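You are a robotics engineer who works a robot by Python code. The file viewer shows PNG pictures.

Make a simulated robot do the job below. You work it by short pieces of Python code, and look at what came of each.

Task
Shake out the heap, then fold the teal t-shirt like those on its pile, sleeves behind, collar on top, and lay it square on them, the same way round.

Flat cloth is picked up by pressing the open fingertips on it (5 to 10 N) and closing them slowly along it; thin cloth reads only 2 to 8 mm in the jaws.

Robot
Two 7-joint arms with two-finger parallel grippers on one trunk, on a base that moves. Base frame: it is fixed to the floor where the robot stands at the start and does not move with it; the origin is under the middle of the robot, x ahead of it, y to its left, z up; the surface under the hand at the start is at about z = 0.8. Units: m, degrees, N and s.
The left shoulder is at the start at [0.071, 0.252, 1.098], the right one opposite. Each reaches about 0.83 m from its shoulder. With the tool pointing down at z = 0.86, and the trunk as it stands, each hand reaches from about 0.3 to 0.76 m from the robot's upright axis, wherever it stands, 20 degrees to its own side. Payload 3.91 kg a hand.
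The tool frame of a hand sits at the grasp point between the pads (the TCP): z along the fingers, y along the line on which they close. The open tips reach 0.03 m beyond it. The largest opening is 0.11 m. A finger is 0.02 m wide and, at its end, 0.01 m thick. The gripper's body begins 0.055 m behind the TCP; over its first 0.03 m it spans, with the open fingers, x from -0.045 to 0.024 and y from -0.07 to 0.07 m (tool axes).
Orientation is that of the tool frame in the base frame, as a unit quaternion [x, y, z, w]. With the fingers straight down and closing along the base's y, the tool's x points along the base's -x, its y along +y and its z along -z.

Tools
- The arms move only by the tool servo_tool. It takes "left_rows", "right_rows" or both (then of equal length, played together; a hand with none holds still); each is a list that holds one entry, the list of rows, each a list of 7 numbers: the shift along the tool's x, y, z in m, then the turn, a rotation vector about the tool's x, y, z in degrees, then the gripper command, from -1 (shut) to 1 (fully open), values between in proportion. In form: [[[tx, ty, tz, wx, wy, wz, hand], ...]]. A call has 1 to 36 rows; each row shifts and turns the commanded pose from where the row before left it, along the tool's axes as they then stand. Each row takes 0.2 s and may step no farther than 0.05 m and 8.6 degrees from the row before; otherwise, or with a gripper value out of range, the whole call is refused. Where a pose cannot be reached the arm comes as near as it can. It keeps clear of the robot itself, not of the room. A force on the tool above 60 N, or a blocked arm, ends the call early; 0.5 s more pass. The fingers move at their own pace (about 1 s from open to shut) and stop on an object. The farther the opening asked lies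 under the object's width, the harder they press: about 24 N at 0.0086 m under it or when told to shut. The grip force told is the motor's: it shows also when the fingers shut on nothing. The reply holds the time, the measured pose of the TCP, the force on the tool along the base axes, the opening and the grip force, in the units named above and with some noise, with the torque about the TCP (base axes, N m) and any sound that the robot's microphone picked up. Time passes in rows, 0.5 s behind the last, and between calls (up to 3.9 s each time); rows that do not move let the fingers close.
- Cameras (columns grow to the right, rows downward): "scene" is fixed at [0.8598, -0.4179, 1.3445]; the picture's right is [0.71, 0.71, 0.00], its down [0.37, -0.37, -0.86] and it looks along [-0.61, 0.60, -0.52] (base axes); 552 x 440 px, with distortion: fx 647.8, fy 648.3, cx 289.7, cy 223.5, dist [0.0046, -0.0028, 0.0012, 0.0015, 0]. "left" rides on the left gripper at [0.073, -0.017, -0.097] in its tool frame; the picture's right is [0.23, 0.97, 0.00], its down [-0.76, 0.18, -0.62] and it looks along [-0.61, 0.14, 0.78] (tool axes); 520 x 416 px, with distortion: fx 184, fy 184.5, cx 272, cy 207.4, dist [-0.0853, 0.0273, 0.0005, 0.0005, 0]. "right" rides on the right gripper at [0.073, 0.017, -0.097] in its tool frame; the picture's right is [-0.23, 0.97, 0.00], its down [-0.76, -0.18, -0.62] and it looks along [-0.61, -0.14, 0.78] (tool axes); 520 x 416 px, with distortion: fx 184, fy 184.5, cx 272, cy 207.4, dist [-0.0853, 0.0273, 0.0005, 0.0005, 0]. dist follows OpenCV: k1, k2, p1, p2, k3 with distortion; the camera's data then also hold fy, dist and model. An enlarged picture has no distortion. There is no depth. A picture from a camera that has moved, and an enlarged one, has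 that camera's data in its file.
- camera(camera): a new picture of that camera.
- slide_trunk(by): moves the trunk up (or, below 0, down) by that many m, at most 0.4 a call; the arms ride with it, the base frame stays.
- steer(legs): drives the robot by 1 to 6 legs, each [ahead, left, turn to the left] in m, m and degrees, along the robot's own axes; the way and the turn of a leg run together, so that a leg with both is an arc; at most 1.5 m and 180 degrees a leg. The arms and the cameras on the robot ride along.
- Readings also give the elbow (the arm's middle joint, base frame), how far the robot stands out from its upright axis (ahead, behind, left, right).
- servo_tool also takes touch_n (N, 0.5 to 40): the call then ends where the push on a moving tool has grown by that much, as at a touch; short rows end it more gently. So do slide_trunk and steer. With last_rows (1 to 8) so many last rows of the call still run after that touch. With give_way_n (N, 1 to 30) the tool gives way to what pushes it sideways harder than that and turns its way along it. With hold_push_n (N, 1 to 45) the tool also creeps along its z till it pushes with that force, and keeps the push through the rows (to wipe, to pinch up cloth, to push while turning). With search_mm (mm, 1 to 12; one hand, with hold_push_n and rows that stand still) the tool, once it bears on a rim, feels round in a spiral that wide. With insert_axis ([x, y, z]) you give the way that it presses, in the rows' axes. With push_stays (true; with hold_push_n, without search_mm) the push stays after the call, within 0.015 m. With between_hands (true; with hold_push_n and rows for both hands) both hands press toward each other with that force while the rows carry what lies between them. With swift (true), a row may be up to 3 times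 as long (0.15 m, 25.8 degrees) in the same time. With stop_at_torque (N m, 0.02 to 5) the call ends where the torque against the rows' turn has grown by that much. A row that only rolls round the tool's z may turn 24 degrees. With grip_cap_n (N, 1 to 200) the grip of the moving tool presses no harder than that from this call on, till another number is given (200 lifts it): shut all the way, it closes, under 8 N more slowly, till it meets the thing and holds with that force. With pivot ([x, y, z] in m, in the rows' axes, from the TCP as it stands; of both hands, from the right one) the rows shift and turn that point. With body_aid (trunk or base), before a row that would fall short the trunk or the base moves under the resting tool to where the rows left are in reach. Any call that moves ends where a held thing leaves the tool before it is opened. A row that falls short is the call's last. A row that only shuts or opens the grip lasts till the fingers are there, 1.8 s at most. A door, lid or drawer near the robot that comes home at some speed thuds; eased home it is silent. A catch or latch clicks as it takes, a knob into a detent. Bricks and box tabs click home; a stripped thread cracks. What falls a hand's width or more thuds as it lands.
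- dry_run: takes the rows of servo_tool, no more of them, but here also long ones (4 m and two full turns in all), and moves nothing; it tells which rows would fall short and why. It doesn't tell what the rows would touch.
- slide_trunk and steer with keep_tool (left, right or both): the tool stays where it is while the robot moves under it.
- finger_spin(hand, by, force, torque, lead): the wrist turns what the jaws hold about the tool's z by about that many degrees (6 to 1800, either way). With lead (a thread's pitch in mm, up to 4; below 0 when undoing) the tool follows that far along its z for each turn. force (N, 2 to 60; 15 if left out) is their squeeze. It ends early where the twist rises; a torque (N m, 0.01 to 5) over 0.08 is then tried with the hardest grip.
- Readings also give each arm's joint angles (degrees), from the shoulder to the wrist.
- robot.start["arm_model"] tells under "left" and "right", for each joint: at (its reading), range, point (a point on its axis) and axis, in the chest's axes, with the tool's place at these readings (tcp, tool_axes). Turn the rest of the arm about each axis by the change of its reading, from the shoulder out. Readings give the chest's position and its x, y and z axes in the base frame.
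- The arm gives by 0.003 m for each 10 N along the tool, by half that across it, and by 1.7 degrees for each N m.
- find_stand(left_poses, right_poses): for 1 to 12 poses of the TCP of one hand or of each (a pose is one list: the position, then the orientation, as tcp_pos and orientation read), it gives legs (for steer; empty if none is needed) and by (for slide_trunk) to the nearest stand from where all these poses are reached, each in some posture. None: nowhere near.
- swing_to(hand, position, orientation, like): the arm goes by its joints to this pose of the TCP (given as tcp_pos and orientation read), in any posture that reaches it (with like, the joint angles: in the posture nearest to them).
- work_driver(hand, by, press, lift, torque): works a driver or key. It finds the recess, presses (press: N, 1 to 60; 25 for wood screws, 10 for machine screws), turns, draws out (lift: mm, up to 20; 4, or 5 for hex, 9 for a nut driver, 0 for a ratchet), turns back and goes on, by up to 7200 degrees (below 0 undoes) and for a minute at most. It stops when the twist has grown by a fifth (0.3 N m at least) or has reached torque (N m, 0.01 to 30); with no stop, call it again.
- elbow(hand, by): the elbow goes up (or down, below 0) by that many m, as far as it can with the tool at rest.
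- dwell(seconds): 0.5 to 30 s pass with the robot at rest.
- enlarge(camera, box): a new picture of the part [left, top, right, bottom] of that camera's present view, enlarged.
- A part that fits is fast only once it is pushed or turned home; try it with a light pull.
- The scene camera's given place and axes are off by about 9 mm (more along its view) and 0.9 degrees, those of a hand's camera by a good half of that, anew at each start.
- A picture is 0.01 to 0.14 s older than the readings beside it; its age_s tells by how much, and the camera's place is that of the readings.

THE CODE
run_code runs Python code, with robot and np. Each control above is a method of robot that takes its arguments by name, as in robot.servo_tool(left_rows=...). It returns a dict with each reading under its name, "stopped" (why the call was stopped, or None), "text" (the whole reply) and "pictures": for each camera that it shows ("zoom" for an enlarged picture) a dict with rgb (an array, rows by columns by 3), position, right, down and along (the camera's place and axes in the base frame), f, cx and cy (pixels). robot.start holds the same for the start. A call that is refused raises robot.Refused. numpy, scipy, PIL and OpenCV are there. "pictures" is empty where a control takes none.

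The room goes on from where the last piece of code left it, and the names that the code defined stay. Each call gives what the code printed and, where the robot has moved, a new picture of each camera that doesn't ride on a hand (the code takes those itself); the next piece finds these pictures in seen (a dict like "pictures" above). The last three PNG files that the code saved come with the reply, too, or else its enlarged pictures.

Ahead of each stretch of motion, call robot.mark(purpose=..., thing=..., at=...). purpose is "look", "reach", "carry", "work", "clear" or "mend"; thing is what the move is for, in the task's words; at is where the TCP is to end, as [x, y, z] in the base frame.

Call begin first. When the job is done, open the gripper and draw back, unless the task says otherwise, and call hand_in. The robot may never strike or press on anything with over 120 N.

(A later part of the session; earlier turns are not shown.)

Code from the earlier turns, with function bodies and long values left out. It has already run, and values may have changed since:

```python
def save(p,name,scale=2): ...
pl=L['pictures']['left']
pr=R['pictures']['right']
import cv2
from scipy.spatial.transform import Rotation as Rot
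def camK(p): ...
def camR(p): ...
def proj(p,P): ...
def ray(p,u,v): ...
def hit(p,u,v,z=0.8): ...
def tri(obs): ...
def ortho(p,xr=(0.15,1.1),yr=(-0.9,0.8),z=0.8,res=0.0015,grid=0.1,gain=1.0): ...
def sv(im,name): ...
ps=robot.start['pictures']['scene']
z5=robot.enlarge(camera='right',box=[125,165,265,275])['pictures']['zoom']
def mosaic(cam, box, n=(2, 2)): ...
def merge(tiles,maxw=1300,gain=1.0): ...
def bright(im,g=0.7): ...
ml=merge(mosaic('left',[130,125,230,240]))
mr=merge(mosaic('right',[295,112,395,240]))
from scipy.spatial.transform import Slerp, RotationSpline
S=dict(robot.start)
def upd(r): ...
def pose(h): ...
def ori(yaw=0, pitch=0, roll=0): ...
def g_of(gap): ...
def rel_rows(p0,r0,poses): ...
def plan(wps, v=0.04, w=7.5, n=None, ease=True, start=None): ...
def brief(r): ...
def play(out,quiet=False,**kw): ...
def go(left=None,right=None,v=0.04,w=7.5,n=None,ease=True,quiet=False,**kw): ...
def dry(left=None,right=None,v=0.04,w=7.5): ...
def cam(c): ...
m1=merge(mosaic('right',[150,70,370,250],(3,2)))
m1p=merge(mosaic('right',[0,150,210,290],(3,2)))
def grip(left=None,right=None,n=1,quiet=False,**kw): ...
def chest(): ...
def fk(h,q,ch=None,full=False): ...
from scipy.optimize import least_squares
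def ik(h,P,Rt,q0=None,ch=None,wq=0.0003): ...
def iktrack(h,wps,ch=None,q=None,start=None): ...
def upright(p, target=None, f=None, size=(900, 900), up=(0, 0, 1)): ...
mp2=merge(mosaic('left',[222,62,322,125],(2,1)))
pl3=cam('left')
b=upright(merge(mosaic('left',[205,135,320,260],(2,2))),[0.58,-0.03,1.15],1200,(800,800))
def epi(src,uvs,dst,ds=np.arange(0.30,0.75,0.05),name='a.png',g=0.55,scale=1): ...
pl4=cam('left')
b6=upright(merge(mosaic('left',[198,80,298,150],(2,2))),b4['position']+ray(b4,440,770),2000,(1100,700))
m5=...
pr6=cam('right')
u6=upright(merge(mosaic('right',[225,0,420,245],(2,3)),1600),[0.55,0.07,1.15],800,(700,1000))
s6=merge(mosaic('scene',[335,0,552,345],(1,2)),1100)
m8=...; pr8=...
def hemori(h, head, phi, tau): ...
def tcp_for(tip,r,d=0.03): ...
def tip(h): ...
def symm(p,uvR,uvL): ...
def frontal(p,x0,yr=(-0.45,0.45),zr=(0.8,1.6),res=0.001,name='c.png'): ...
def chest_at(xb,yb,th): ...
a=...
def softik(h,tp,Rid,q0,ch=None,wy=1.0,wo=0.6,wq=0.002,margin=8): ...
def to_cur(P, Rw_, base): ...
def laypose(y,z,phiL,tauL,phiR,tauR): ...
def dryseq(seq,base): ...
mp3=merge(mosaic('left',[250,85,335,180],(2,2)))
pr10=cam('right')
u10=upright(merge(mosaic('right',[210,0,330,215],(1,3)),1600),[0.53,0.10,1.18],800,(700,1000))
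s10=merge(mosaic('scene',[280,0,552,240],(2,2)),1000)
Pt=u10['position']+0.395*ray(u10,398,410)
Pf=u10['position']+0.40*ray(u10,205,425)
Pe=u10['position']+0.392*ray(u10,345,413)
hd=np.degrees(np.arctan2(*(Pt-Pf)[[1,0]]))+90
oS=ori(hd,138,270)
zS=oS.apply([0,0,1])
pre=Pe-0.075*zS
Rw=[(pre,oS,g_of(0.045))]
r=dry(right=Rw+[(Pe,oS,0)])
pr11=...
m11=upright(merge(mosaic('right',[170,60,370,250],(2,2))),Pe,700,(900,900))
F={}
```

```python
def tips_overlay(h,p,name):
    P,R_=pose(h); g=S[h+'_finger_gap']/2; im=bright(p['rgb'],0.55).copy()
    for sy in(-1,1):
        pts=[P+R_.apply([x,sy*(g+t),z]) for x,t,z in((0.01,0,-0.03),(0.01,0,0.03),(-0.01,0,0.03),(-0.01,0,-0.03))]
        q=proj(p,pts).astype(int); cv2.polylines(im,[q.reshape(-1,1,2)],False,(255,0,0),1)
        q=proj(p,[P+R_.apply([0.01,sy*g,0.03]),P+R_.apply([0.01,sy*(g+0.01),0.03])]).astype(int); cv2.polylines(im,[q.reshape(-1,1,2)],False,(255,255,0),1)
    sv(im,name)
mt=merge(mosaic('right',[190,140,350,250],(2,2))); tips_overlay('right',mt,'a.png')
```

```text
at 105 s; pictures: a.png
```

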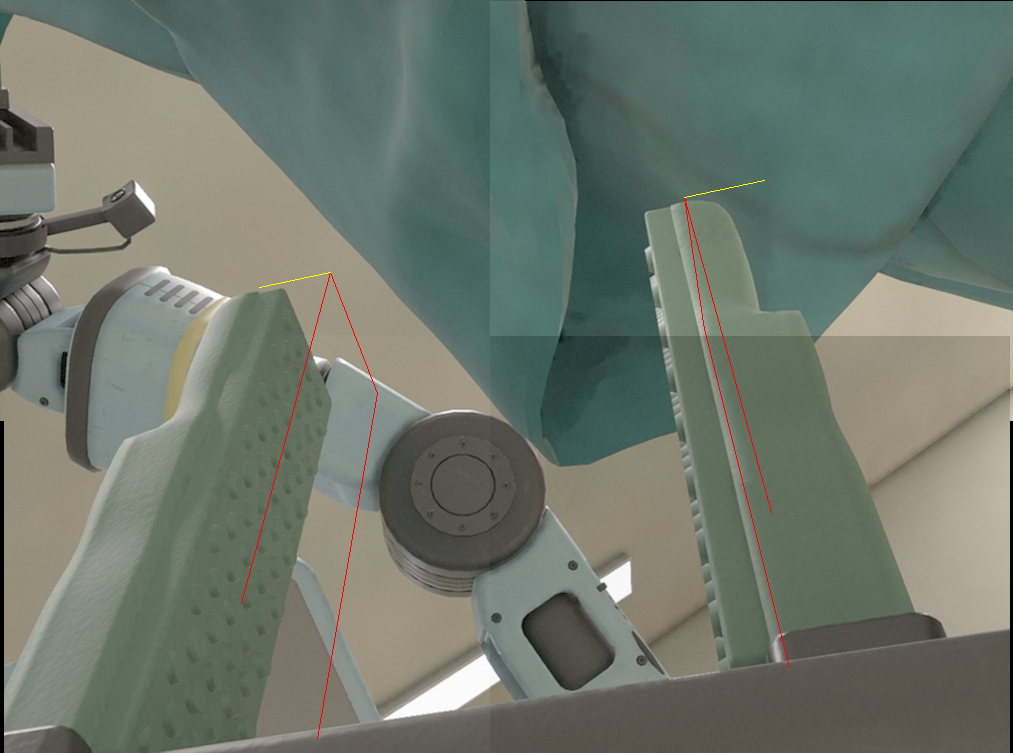

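```python
MOUNT={'left':(np.array([0.073,-0.017,-0.097]),),'right':(np.array([0.073,0.017,-0.097]),)}
# nominal camera axes in the tool frame, from the start
def tool_cam(h,p):
    R_=Rot.from_quat(robot.start[h+'_orientation']); return R_.inv().apply(p['position']-np.array(robot.start[h+'_tcp_pos'])),R_.inv().as_matrix()@camR(p).T
TC={'left':tool_cam('left',pl),'right':tool_cam('right',pr)}
print(TC['left'][0],TC['right'][0])
def O(c,p,u,v,raw=None): return (c,np.array(p['position']),camR(raw or p).T,ray(p,u,v))
tipobs=[('right',mt,287,289,[0.01,-0.0235,0.03]),('right',mt,331,401,[-0.01,-0.0235,0.03]),('right',mt,644,211,[0.01,0.0235,0.03]),
 ('right',m1,344,559,[0.01,-0.055,0.03]),('right',m1,387,636,[-0.01,-0.055,0.03]),('right',m1,948,432,[0.01,0.055,0.03]),('right',m1,948,528,[-0.01,0.055,0.03]),
 ('left',ml,570,262,[0.01,-0.055,0.03]),('left',ml,573,402,[-0.01,-0.055,0.03]),('left',m5,299,429,[0.01,-0.025,0.03]),('left',m5,690,506,[0.01,0.025,0.03]),('left',m5,643,625,[-0.01,0.025,0.03]),
 ('left',pl,683/2-.25,376/2-.25,[0.01,0.055,0.03]),('left',pl,661/2-.25,410/2-.25,[-0.01,0.055,0.03])]
tipobs=[(c,camR(p)@ray(p,u,v),np.array(X)) for c,p,u,v,X in tipobs]
L_,R_c,S_='left','right','scene'
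tracks={
'tip1':[O(L_,mp2,152,159),O(R_c,m1p,88,169),O(R_c,z5,198,117)],
'tip2':[O(L_,mp2,147,218),O(R_c,z5,61,177),O(L_,mp3,332,706)],
'nl':[O(L_,mp2,215,170),O(R_c,m1p,355,218)],
'nr':[O(L_,mp2,178,262),O(R_c,z5,34,238),O(L_,mp3,411,709)],
'peak':[O(L_,mp2,367,288),O(R_c,m1p,541,570),O(R_c,z5,252,307),O(L_,mp3,451,481)],
'btip':[O(L_,mp2,167,94),O(R_c,m1p,231,85),O(R_c,z5,232,87)],
'bhem':[O(L_,mp2,252,91),O(R_c,m1p,543,150),O(R_c,z5,331,111)],
'bfar':[O(L_,mp2,645,245),O(R_c,m1p,1119,570),O(L_,mp3,446,99)],
'mfar':[O(L_,mp2,640,278),O(R_c,m1p,1114,603),O(L_,mp3,464,101)],
'fl':[O(L_,mp2,627,305),O(L_,mp3,482,115)],
'fr':[O(L_,mp2,495,360),O(L_,mp3,657,373)],
'tcorner':[O(L_,pl,971/2,273/2),O(S_,ps,492,146.5)],
'rcorner':[O(L_,mp2,424,353),O(L_,mp3,781,552),O(R_c,m1p,462,742)],
'h1':[O(L_,ml,582,228),O(R_c,mr,510,200)],'h2':[O(L_,ml,712,440),O(R_c,mr,622,365),O(R_c,m1,1062,255)],'h3':[O(L_,ml,450,108),O(R_c,mr,380,140)],
'B':[O(R_c,u6,378,373,pr6),O(S_,s6,72,70),O(R_c,m8,440,450,pr8)],'B2':[O(R_c,u6,487,727,pr6),O(S_,s6,88,588)],
'A':[O(L_,b6,93,208,pl4),O(L_,b,177,564,pl3)],'A2':[O(L_,b6,955,525,pl4),O(L_,b,453,530,pl3),O(S_,a,235/2,778/2)],
'toptip':[O(R_c,u10,398,408,pr10),O(R_c,m11,582,403,pr11)],'fold':[O(R_c,u10,204,425,pr10),O(R_c,m11,266,513,pr11)],'bt':[O(R_c,u10,386,143,pr10),O(R_c,m11,503,179,pr11)],
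'col':[O(R_c,u10,270,795,pr10),O(S_,s10,391,586)]}
IDX={'left':0,'right':6,'scene':12}
def corr(x,c,o,Rc,r):
    d=x[IDX[c]:IDX[c]+6]; return o+Rc@d[:3],Rc@Rot.from_rotvec(d[3:]).apply(Rc.T@r)
def solve_track(x,t):
    A_=np.zeros((3,3)); b_=np.zeros(3); cs=[corr(x,*o) for o in t]
    for o,r in cs: M=np.eye(3)-np.outer(r,r); A_+=M; b_+=M@o
    X=np.linalg.solve(A_,b_); return X,[np.cross(r,X-o) for o,r in cs],[np.linalg.norm(X-o) for o,r in cs]
def resid(x):
    res=[]
    for c,rc,X in tipobs:
        o,r=corr(x,c,TC[c][0],TC[c][1],TC[c][1]@rc); res+=list(np.cross(r,X-o)/0.0005)
    for k,t in tracks.items():
        X,es,ds=solve_track(x,t)
        for e,d in zip(es,ds): res+=list(e/(0.002+0.002*d))
        if k in('tcorner','rcorner'): res.append((X[2]-0.8)/0.006)
    res+=list(x/np.array(([0.0035]*3+[0.0055]*3)*2+[0.006]*3+[0.009]*3))
    return np.array(res)
sol=least_squares(resid,np.zeros(18),x_scale=0.005,loss='soft_l1'); CAL=sol.x
print(np.round(CAL.reshape(3,6)*[1e3,1e3,1e3,57.3,57.3,57.3],2),(resid(np.zeros(18))**2).sum(),(resid(CAL)**2).sum())
for k,t in tracks.items():
    X,es,ds=solve_track(CAL,t); print(k,np.round(X,3),np.round([np.linalg.norm(e) for e in es],4))
```

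```text
[ 0.0729     -0.01727616 -0.09753212] [ 0.07290614  0.01646228 -0.09704591]
Traceback (most recent call last):
  File "code50", line 31, in <module>
    'A':[O(L_,b6,93,208,pl4),O(L_,b,177,564,pl3)],'A2':[O(L_,b6,955,525,pl4),O(L_,b,453,530,pl3),O(S_,a,235/2,778/2)],
                                                                                                 ~^^^^^^^^^^^^^^^^^^
  File "code50", line 8, in O
    def O(c,p,u,v,raw=None): return (c,np.array(p['position']),camR(raw or p).T,ray(p,u,v))
                                                ~^^^^^^^^^^^^
IndexError: invalid index to scalar variable.
at 105 s; pictures: none, as the robot has not moved
```

```python
tracks={
'tip1':[O(L_,mp2,152,159),O(R_c,m1p,88,169),O(R_c,z5,198,117)],
'tip2':[O(L_,mp2,147,218),O(R_c,z5,61,177),O(L_,mp3,332,706)],
'nl':[O(L_,mp2,215,170),O(R_c,m1p,355,218)],
'nr':[O(L_,mp2,178,262),O(R_c,z5,34,238),O(L_,mp3,411,709)],
'peak':[O(L_,mp2,367,288),O(R_c,m1p,541,570),O(R_c,z5,252,307),O(L_,mp3,451,481)],
'btip':[O(L_,mp2,167,94),O(R_c,m1p,231,85),O(R_c,z5,232,87)],
'bhem':[O(L_,mp2,252,91),O(R_c,m1p,543,150),O(R_c,z5,331,111)],
'bfar':[O(L_,mp2,645,245),O(R_c,m1p,1119,570),O(L_,mp3,446,99)],
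'mfar':[O(L_,mp2,640,278),O(R_c,m1p,1114,603),O(L_,mp3,464,101)],
'fl':[O(L_,mp2,627,305),O(L_,mp3,482,115)],
'fr':[O(L_,mp2,495,360),O(L_,mp3,657,373)],
'tcorner':[O(L_,pl,971/2,273/2),O(S_,ps,492,146.5)],
'rcorner':[O(L_,mp2,424,353),O(L_,mp3,781,552),O(R_c,m1p,462,742)],
'h1':[O(L_,ml,582,228),O(R_c,mr,510,200)],'h2':[O(L_,ml,712,440),O(R_c,mr,622,365),O(R_c,m1,1062,255)],'h3':[O(L_,ml,450,108),O(R_c,mr,380,140)],
'B':[O(R_c,u6,378,373,pr6),O(S_,s6,72,70),O(R_c,m8,440,450,pr8)],'B2':[O(R_c,u6,487,727,pr6),O(S_,s6,88,588)],
'A':[O(L_,b6,93,208,pl4),O(L_,b,177,564,pl3)],'A2':[O(L_,b6,955,525,pl4),O(L_,b,453,530,pl3)],
'toptip':[O(R_c,u10,398,408,pr10),O(R_c,m11,582,403,pr11)],'fold':[O(R_c,u10,204,425,pr10),O(R_c,m11,266,513,pr11)],'bt':[O(R_c,u10,386,143,pr10),O(R_c,m11,503,179,pr11)],
'col':[O(R_c,u10,270,795,pr10),O(S_,s10,391,586)]}
IDX={'left':0,'right':6,'scene':12}
def corr(x,c,o,Rc,r):
    d=x[IDX[c]:IDX[c]+6]; return o+Rc@d[:3],Rc@Rot.from_rotvec(d[3:]).apply(Rc.T@r)
def solve_track(x,t):
    A_=np.zeros((3,3)); b_=np.zeros(3); cs=[corr(x,*o) for o in t]
    for o,r in cs: M=np.eye(3)-np.outer(r,r); A_+=M; b_+=M@o
    X=np.linalg.solve(A_,b_); return X,[np.cross(r,X-o) for o,r in cs],[np.linalg.norm(X-o) for o,r in cs]
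def resid(x):
    res=[]
    for c,rc,X in tipobs:
        o,r=corr(x,c,TC[c][0],TC[c][1],TC[c][1]@rc); res+=list(np.cross(r,X-o)/0.0005)
    for k,t in tracks.items():
        X,es,ds=solve_track(x,t)
        for e,d in zip(es,ds): res+=list(e/(0.002+0.002*d))
        if k in('tcorner','rcorner'): res.append((X[2]-0.8)/0.006)
    res+=list(x/np.array(([0.0035]*3+[0.0055]*3)*2+[0.006]*3+[0.009]*3))
    return np.array(res)
sol=least_squares(resid,np.zeros(18),x_scale=0.005,loss='soft_l1'); CAL=sol.x
print(np.round(CAL.reshape(3,6)*[1e3,1e3,1e3,57.3,57.3,57.3],2),(resid(np.zeros(18))**2).sum(),(resid(CAL)**2).sum())
for k,t in tracks.items():
    X,es,ds=solve_track(CAL,t); print(k,np.round(X,3),np.round([np.linalg.norm(e) for e in es],4))
```

```text
[[ 1.96  0.66  4.22  1.28 -0.15  0.09]
 [ 5.42 -2.03  0.26 -0.05  0.19 -0.28]
 [ 3.41 -1.57 -0.51 -0.52 -0.01  0.32]] 1539.6941321749846 81.48030647735742
tip1 [ 0.544 -0.44   0.836] [0.0009 0.0017 0.001 ]
tip2 [ 0.572 -0.58   0.838] [0.0009 0.0003 0.0008]
nl [ 0.568 -0.356  0.854] [0.0009 0.0009]
nr [ 0.617 -0.635  0.85 ] [0.0019 0.0016 0.0005]
peak [ 0.744 -0.499  0.85 ] [0.001  0.001  0.0013 0.001 ]
btip [ 0.545 -0.427  0.798] [0.0017 0.002  0.0006]
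bhem [ 0.585 -0.358  0.799] [0.0021 0.0024 0.0017]
bfar [ 0.884 -0.313  0.803] [0.0005 0.0001 0.0004]
mfar [ 0.884 -0.31   0.825] [0.0019 0.0016 0.0005]
fl [ 0.881 -0.313  0.846] [0.0007 0.0007]
fr [ 0.92  -0.569  0.852] [0. 0.]
tcorner [0.317 0.686 0.802] [0.0018 0.0018]
rcorner [ 1.002 -0.908  0.79 ] [0.0002 0.0001 0.0003]
h1 [0.505 0.041 0.833] [0.0001 0.0001]
h2 [0.583 0.091 0.833] [0.0016 0.0013 0.0013]
h3 [ 0.476 -0.004  0.826] [0.0006 0.0006]
B [0.526 0.    1.206] [0.0004 0.0013 0.0014]
B2 [ 0.568 -0.028  1.039] [0.0007 0.0007]
A [0.622 0.062 1.078] [0.0023 0.0023]
A2 [ 0.571 -0.061  1.09 ] [0.0015 0.0015]
toptip [0.554 0.065 1.223] [0.0005 0.0005]
fold [0.458 0.059 1.209] [0.0027 0.0027]
bt [0.544 0.052 1.362] [0.0003 0.0003]
col [0.495 0.091 1.031] [0. 0.]
at 105 s; pictures: none, as the robot has not moved
```

```python
def fix(p,c,raw=None):
    if p.get('fixed'): return p
    Rc=camR(raw or p).T; d=CAL[IDX[c]:IDX[c]+6]; W=Rc@Rot.from_rotvec(d[3:]).as_matrix()@Rc.T
    q=dict(p); q['position']=np.array(p['position'])+Rc@d[:3]
    M=camR(p)
    for i,k in enumerate(('right','down','along')): q[k]=W@M[i]
    q['fixed']=True; return q
def cam(c):
    r=robot.camera(camera=c); upd(r); return fix(r['pictures'][c],c)
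def zoom(c,box,n=(2,2),maxw=1300): return fix(merge(mosaic(c,box,n),maxw),c)
u10c=fix(u10,'right',pr10); m11c=fix(m11,'right',pr11)
epi(u10c,[(398,408),(370,413),(332,413),(310,420),(290,422),(250,421),(400,582),(300,530)],m11c,name='a.png',ds=np.arange(0.37,0.46,0.01))
for uv,d in(((370,413),0.408),((332,413),0.405),((310,420),0.40),((290,422),0.395)): print(np.round(u10c['position']+d*ray(u10c,*uv),4))
```

```text
[0.5391 0.0643 1.2194]
[0.5197 0.0653 1.2185]
[0.5083 0.0632 1.2137]
[0.4979 0.06   1.2112]
at 105 s; pictures: a.png
```

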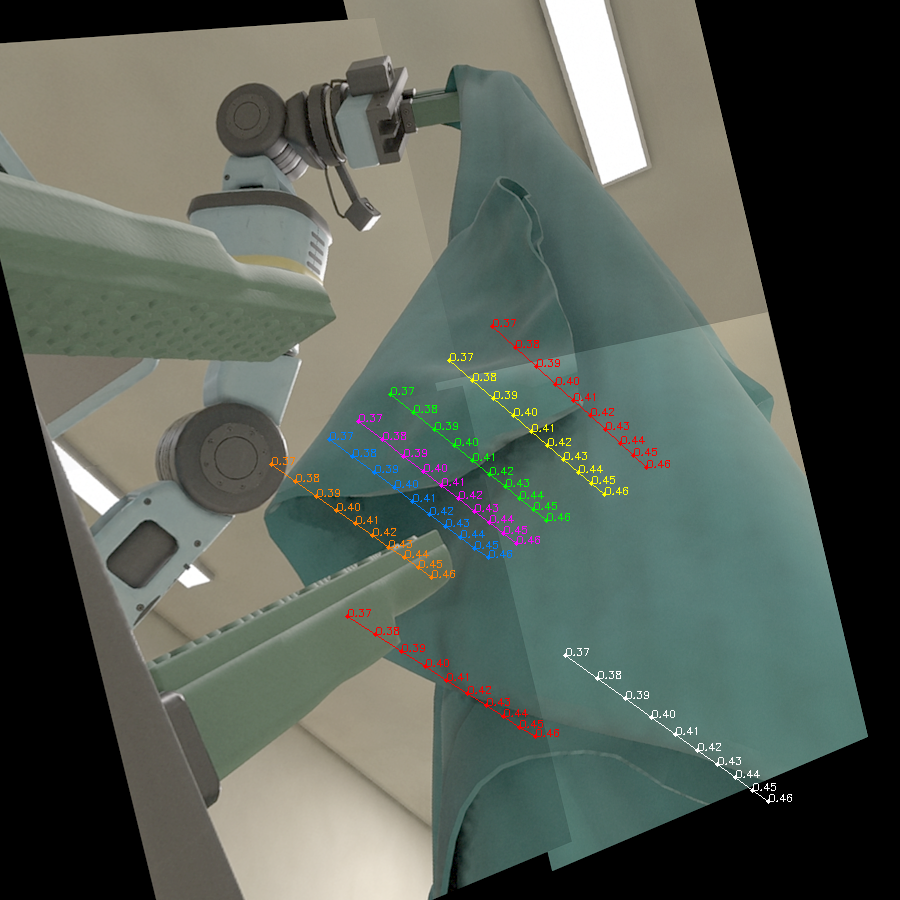

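```python
Pe=u10c['position']+0.408*ray(u10c,298,421); print(Pe)
oS=ori(97,150,270); zS=oS.apply([0,0,1]); yS=oS.apply([0,1,0]); print(zS,yS)
Pg=Pe-0.011*yS-0.002*zS
Rw=[(Pg-0.05*zS,oS,g_of(0.032)),(Pg,oS,g_of(0.032))]
r=dry(right=Rw)
if 'every row' in r['text']:
    robot.mark(purpose='reach',thing='teal t-shirt: sleeve corner',at=list(Pg))
    go(right=Rw,v=0.018)
    mt=zoom('right',[190,100,350,250]); sv(bright(mt['rgb'],0.55),'a.png'); print(S['right_elbow'])
```

```text
[0.50339381 0.07180732 1.21509885]
[-0.06093467  0.49627308  0.8660254 ] [-0.10554195  0.85957018 -0.5       ]
6 rows: every row is in reach
t 107.0 stopped: None
  left [0.5004 0.1301 1.7405] z [ 0.97  0.21 -0.1 ] y [0.09 0.02 1.  ] F [1.2, -0.1, -0.9] gap 0.0029 gf 24.1 q [147.8, 5.9, -70.0, 47.1, 45.4, -85.5, -48.6]
  right [0.5057 0.061  1.2192] z [-0.06  0.49  0.87] y [-0.1   0.86 -0.5 ] F [-0.3, 0.6, -0.3] gap 0.032 gf 0.0 q [52.4, -7.0, -35.5, 56.2, -8.1, 70.6, -20.1]
   ["right joints allow a turn about the tool's z of: [220.0, -90.0]"]
[0.2541, -0.1941, 1.0432]
at 107 s; pictures: scene, a.png
```

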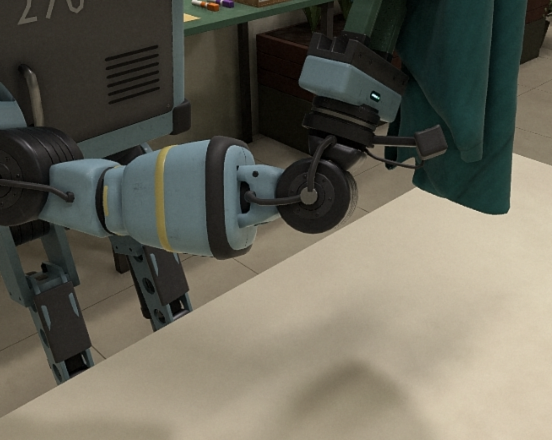

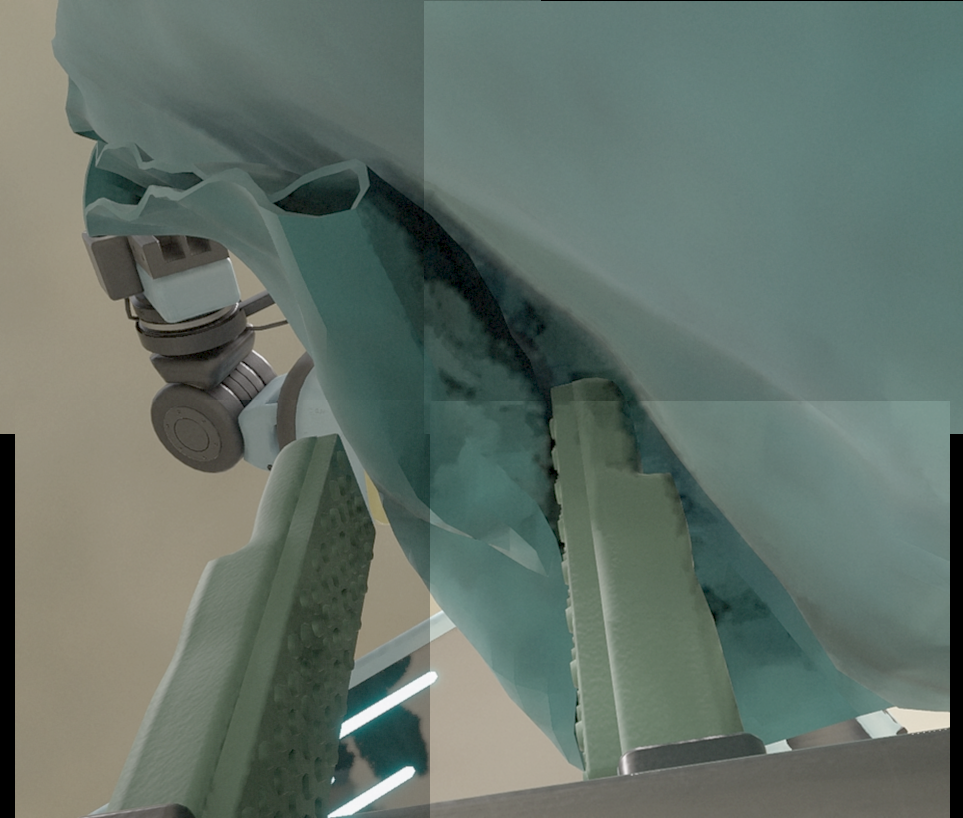

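```python
grip(right=-1)
def sideori(h,phi,tau):
    # phi: cloth leaves the fingers this far forward of straight down; tau: tilt toward the other hand
    u=np.array([0,-1.,0]) if h=='left' else np.array([0,1.,0])
    s=np.array([np.sin(np.radians(phi)),0,-np.cos(np.radians(phi))])
    z=np.cos(np.radians(tau))*s+np.sin(np.radians(tau))*u; x=np.cos(np.radians(tau))*u-np.sin(np.radians(tau))*s
    if h=='left': x=-x
    return Rot.from_matrix(np.array([x,np.cross(z,x),z]).T)
if 0.0015<S['right_finger_gap']<0.005:
    oL=sideori('left',55,38); oR=sideori('right',50,50)
    tl0,tr0=tip('left'),tip('right'); tl1=np.array([0.55,0.30,1.40]); tr1=np.array([0.55,-0.18,1.493])
    d0=tl0-tr0; d1=tl1-tr1; a0=np.arctan2(d0[1],d0[2]); a1=np.arctan2(d1[1],d1[2])
    Lw=[];Rw=[]
    for t,dist in((0.25,0.475),(0.5,0.47),(0.75,0.475),(1,np.linalg.norm(d1))):
        an=a0+(a1-a0)*t; mid=(tl0+tr0)/2*(1-t)+(tl1+tr1)/2*t; dv=np.array([d0[0]*(1-t),dist*np.sin(an),dist*np.cos(an)])
        ol=Slerp([0,1],Rot.concatenate([pose('left')[1],oL]))(t); orr=Slerp([0,1],Rot.concatenate([pose('right')[1],oR]))(t)
        Lw.append((tcp_for(mid+dv/2,ol),ol,-1)); Rw.append((tcp_for(mid-dv/2,orr),orr,-1))
    r=dry(left=Lw,right=Rw); iktrack('left',Lw); iktrack('right',Rw)
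    if 'every row' in r['text']:
        robot.mark(purpose='work',thing='teal t-shirt: spread it by its side',at=list(Rw[-1][0]))
        go(left=Lw,right=Rw,v=0.03,w=6)
```

```text
t 112.6 stopped: None
  left [0.5003 0.13   1.7406] z [ 0.97  0.21 -0.1 ] y [0.09 0.02 1.  ] F [1.2, -0.1, -1.0] gap 0.0029 gf 23.7 q [147.8, 5.9, -70.0, 47.1, 45.4, -85.5, -48.6]
  right [0.5057 0.0608 1.2188] z [-0.06  0.5   0.87] y [-0.1   0.86 -0.5 ] F [-0.3, 0.6, -0.3] gap 0.0034 gf 3.3 q [52.4, -6.9, -35.5, 56.2, -8.1, 70.6, -20.1]
   ["right joints allow a turn about the tool's z of: [220.0, -90.0]"]
25 rows: every row is in reach
0 [0.5  0.15 1.73] [146.  10. -68.  52.  47. -86. -49.] 0.0 0.0
4 [0.51 0.27 1.64] [132.  36. -56.  74.  68. -85. -57.] 0.0 0.0
8 [0.52 0.32 1.49] [110.  52. -48.  85.  90. -78. -68.] 0.0 0.0
11 [0.53 0.32 1.41] [ 98.  57. -45.  87. 101. -73. -77.] 0.0 0.0
0 [0.51 0.05 1.22] [ 54.  -5. -35.  56.  -9.  72. -21.] 0.0 0.0
4 [ 0.52 -0.03  1.25] [ 64.   6. -35.  54. -18.  83. -28.] 0.0 0.0
8 [ 0.53 -0.09  1.29] [ 74.  16. -36.  53. -28.  90. -38.] 0.0 0.0
12 [ 0.54 -0.14  1.34] [ 85.  24. -37.  54. -40.  93. -48.] 0.0 0.0
16 [ 0.54 -0.18  1.4 ] [ 95.  30. -39.  58. -53.  92. -58.] 0.0 0.0
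20 [ 0.54 -0.2   1.46] [104.  34. -41.  65. -67.  86. -65.] 0.0 0.0
24 [ 0.54 -0.2   1.51] [109.  36. -43.  72. -79.  81. -70.] 0.0 0.0
t 119.2 stopped: None
  left [0.5317 0.3191 1.4139] z [ 0.65 -0.61 -0.45] y [ 0.57 -0.    0.82] F [0.7, 0.3, 0.1] gap 0.0029 gf 23.8 q [98.4, 56.7, -45.9, 87.1, 100.7, -72.9, -77.0]
  right [ 0.5367 -0.2031  1.505 ] z [ 0.49  0.77 -0.41] y [ 0.64 -0.    0.77] F [0.2, -0.8, -0.2] gap 0.0034 gf 3.2 q [108.9, 35.9, -42.8, 71.5, -78.7, 80.6, -70.4]
   ["left joints allow a turn about the tool's z of: [90.0, -250.0]", "right joints allow a turn about the tool's z of: [250.0, -100.0]"]
at 119 s; pictures: scene
```

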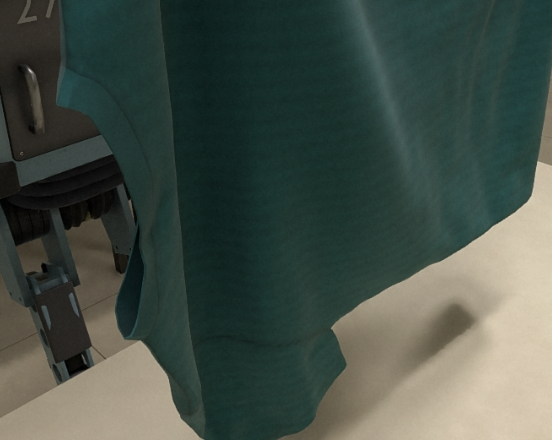

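```python
prr=cam('right'); pll=cam('left'); print(S['right_gripper_force'],S['right_finger_gap'])
sv(np.hstack([cv2.resize(bright(p['rgb'],0.6),None,fx=1.5,fy=1.5,interpolation=cv2.INTER_CUBIC) for p in(pll,prr)]),'a.png')
mt=zoom('right',[200,110,320,250],(1,2)); sv(bright(mt['rgb'],0.55),'b.png')
s12=zoom('scene',[0,0,552,440],(2,2),1100); frontal(s12,0.56,zr=(0.78,1.35))
```

```text
3.2 0.0034
at 121 s; pictures: a.png, b.png, c.png
```

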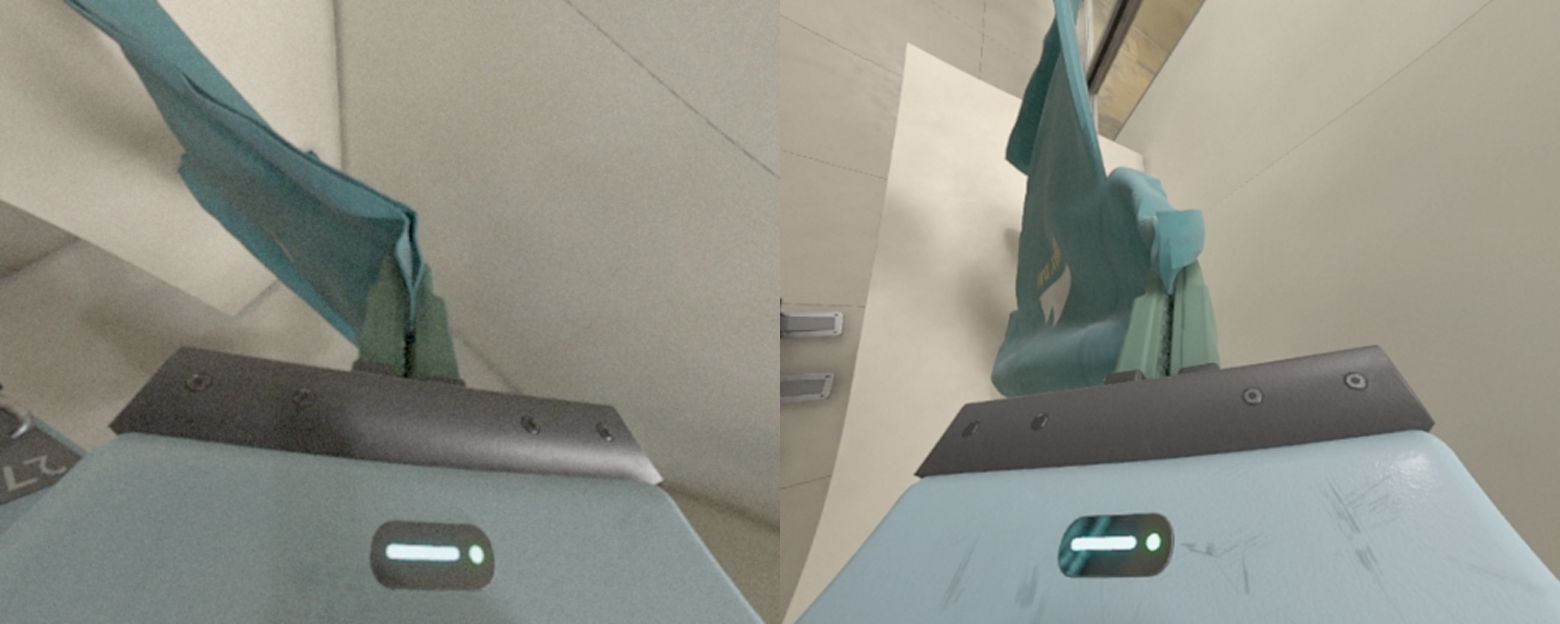

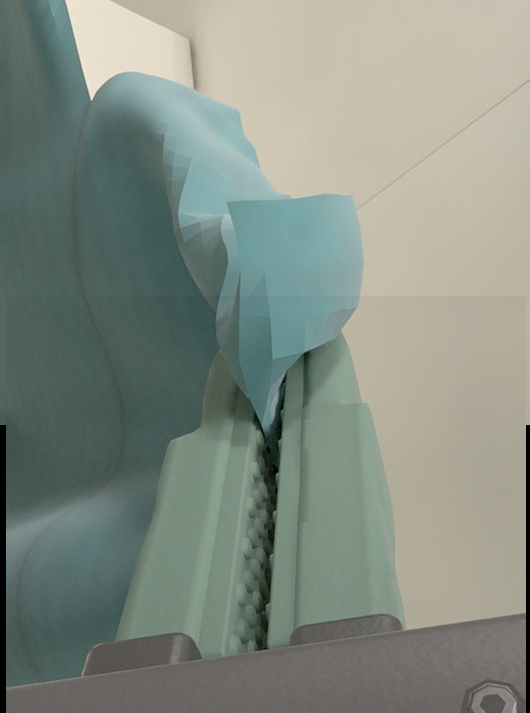

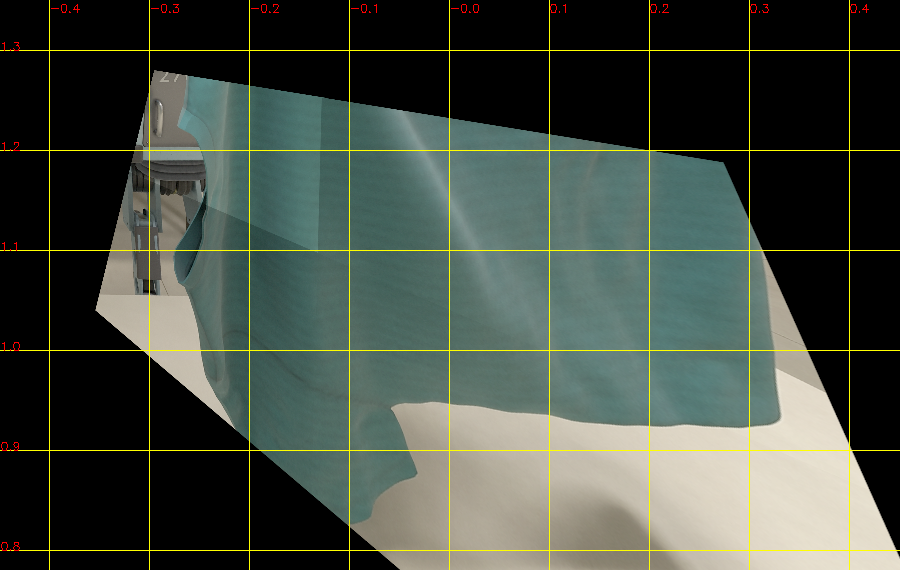

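```python
mr12=zoom('right',[125,60,290,270],(2,2)); sv(bright(mr12['rgb'],0.6),'a.png')
sv(bright(s12['rgb'],0.55),'b.png')
ml12=zoom('left',[0,0,300,250],(2,2),1000); sv(bright(ml12['rgb'],0.6),'c.png')
```

```text
at 121 s; pictures: a.png, b.png, c.png
```

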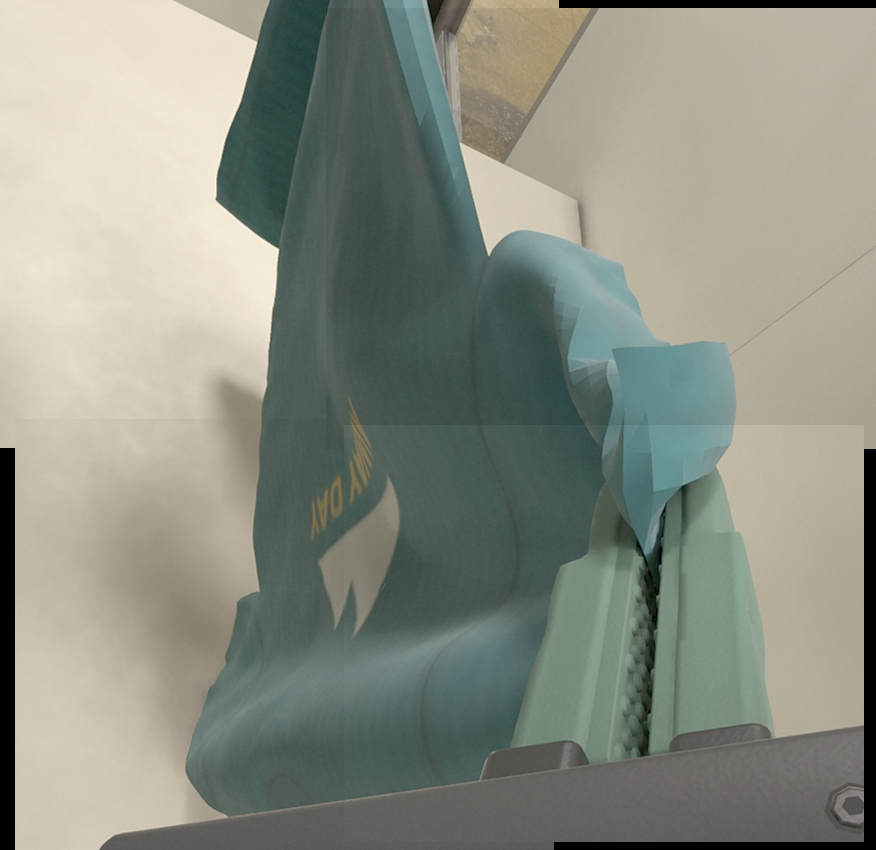

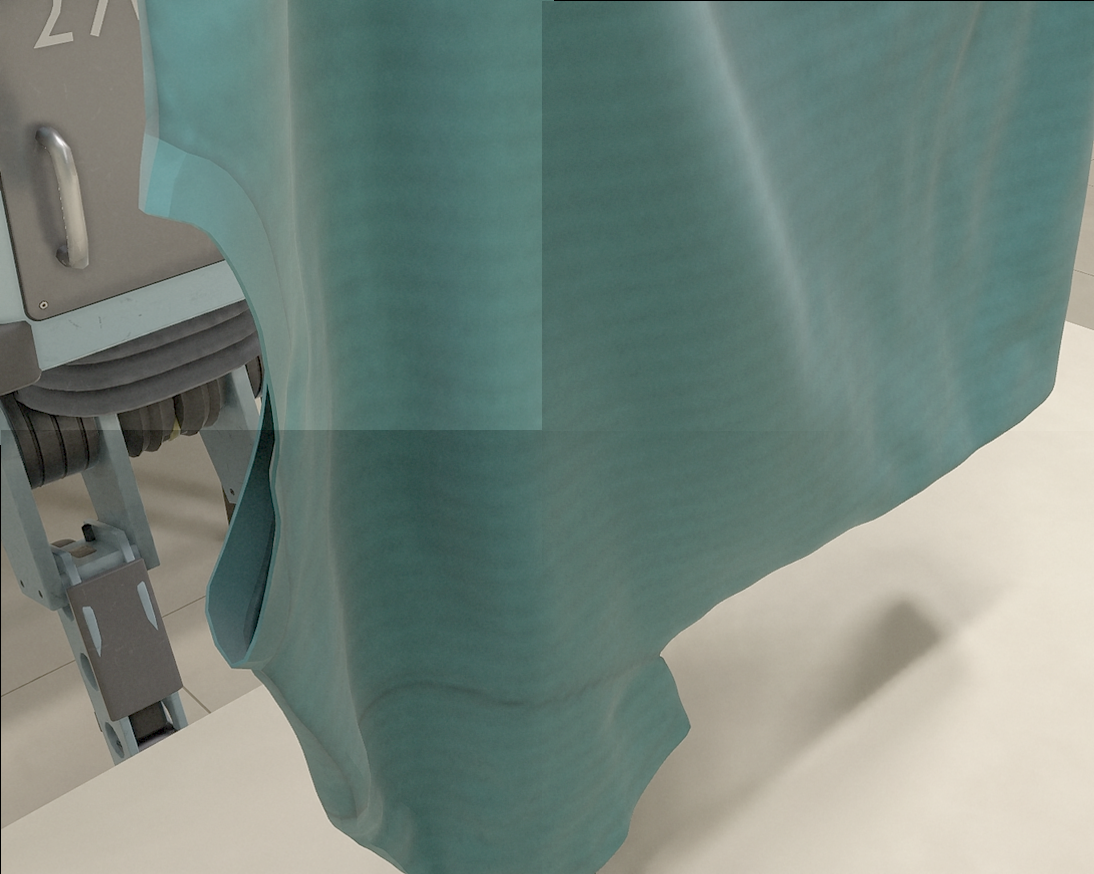

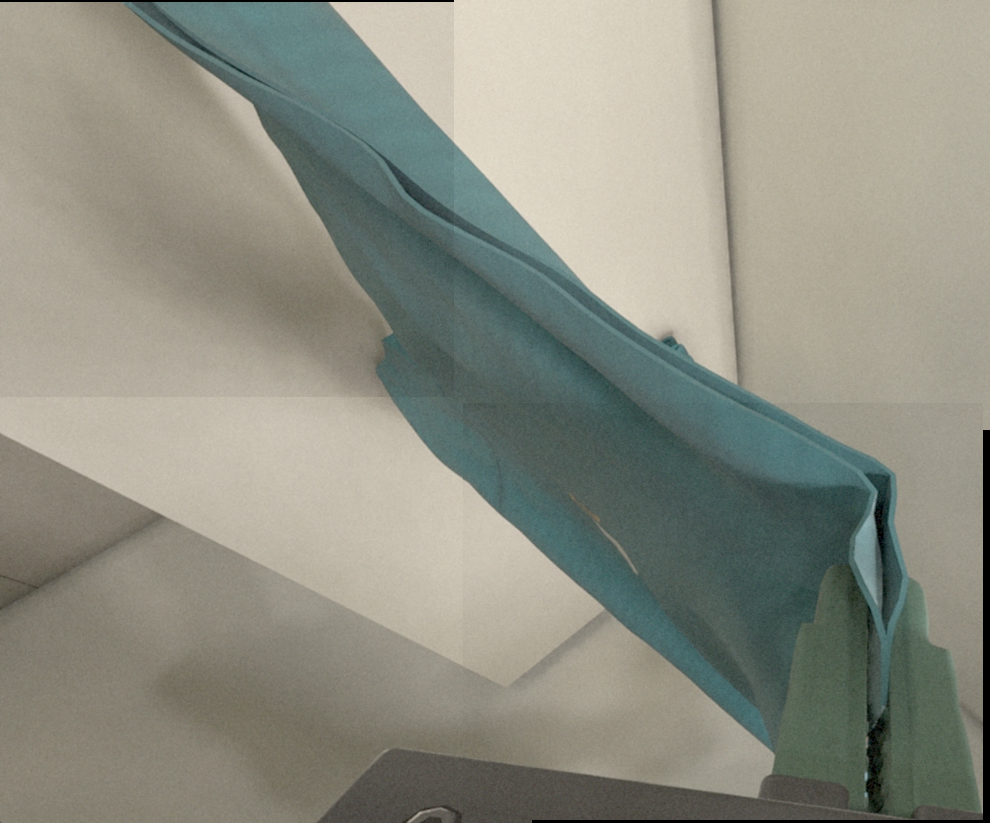

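```python
for nm,ob in (('B hem',[(s12,1052,397),(mr12,217,201)]),('armpit',[(s12,660,657),(mr12,259,592),(ml12,393,334)]),('sl bot',[(s12,690,728),(mr12,238,598),(ml12,384,337)]),('tip',[(s12,625,840),(ml12,376,371)])):
    X,e=tri(ob); print(nm,np.round(X,3),e,np.round(np.linalg.norm(X-tip('left')),3))
print(tip('left'),tip('right'))
epi(s12,[(143,210),(240,668),(330,825),(405,872),(600,872)],ml12,name='a.png',ds=np.arange(0.36,0.7,0.03))
epi(s12,[(143,210),(240,668),(330,825),(405,872),(600,872)],mr12,name='b.png',ds=np.arange(0.36,0.7,0.03))
psf=fix(ps,'scene'); plf=fix(pl,'left'); prf=fix(pr,'right')
print('edge',[np.round(hit(psf,u,v,0.797),3) for u,v in((0,417),(200,306),(492,146.5))],[np.round(hit(prf,u/2,v/2,0.797),3) for u,v in((0,241),(270,171),(658,62))])
```

```text
B hem [0.533 0.381 0.889] [0.0075, 0.0075] 0.518
armpit [ 0.555 -0.035  0.908] [0.0151, 0.0091, 0.0126] 0.596
sl bot [ 0.555 -0.039  0.88 ] [0.0075, 0.0067, 0.0034] 0.621
tip [ 0.549 -0.091  0.843] [0.0168, 0.0168] 0.681
[0.55109014 0.30067915 1.40030976] [ 0.55138642 -0.17999222  1.4927387 ]
edge [array([ 0.289, -0.293,  0.797]), array([ 0.294, -0.021,  0.797]), array([0.312, 0.7  , 0.797])] [array([ 0.286, -0.755,  0.797]), array([ 0.293, -0.408,  0.797]), array([ 0.303, -0.008,  0.797])]
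at 121 s; pictures: a.png, b.png
```

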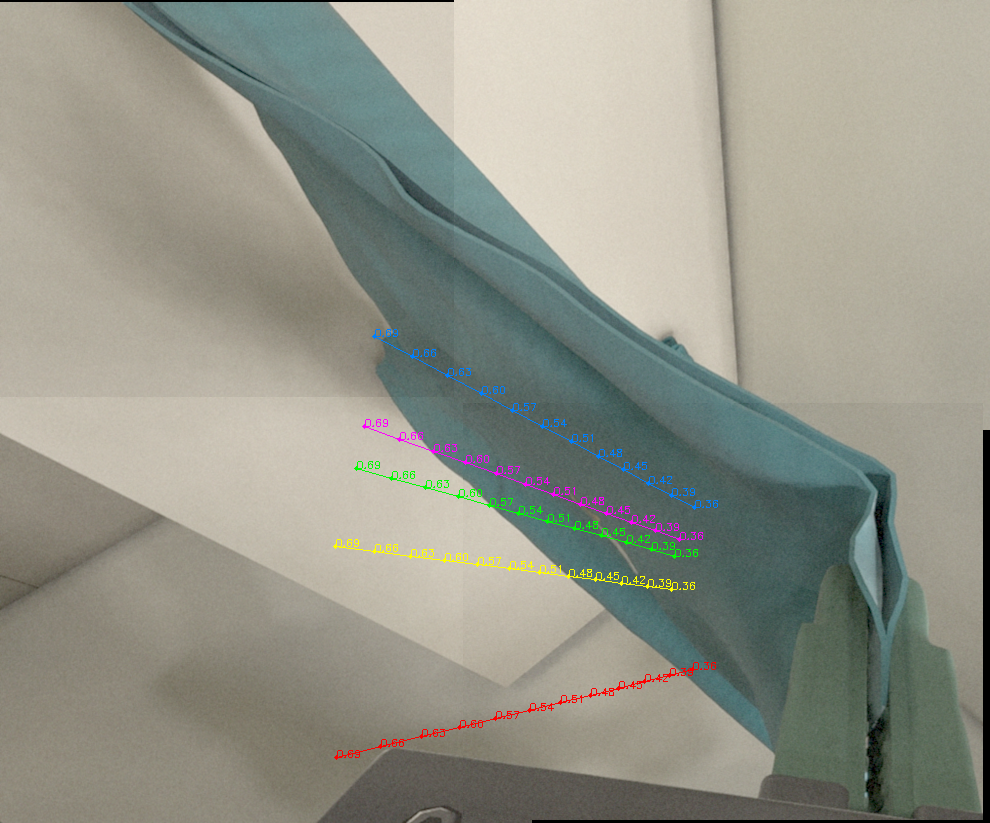

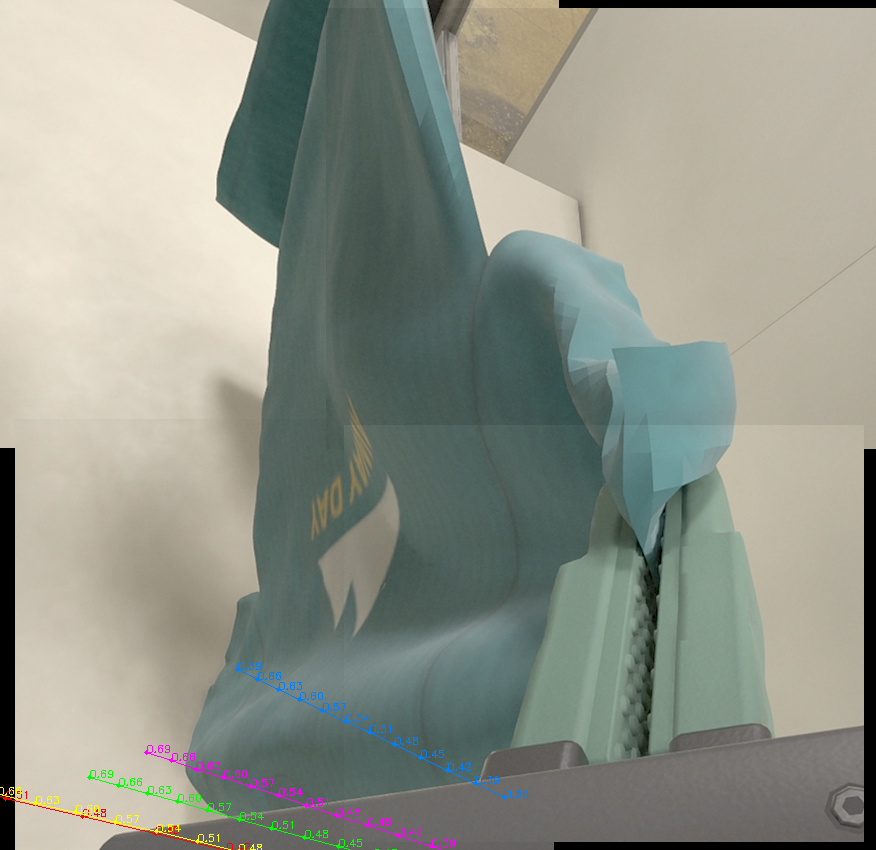

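```python
s13=zoom('scene',[0,0,552,440],(2,2),1100); sv(bright(s13['rgb'],0.55),'c.png')
mr13=zoom('right',[125,60,290,270],(2,2))
epi(mr13,[(217,201),(259,592),(238,598),(187,770)],s13,name='a.png',ds=np.arange(0.6,0.95,0.03))
sv(bright(mr13['rgb'],0.6),'b.png')
```

```text
at 121 s; pictures: c.png, a.png, b.png
```

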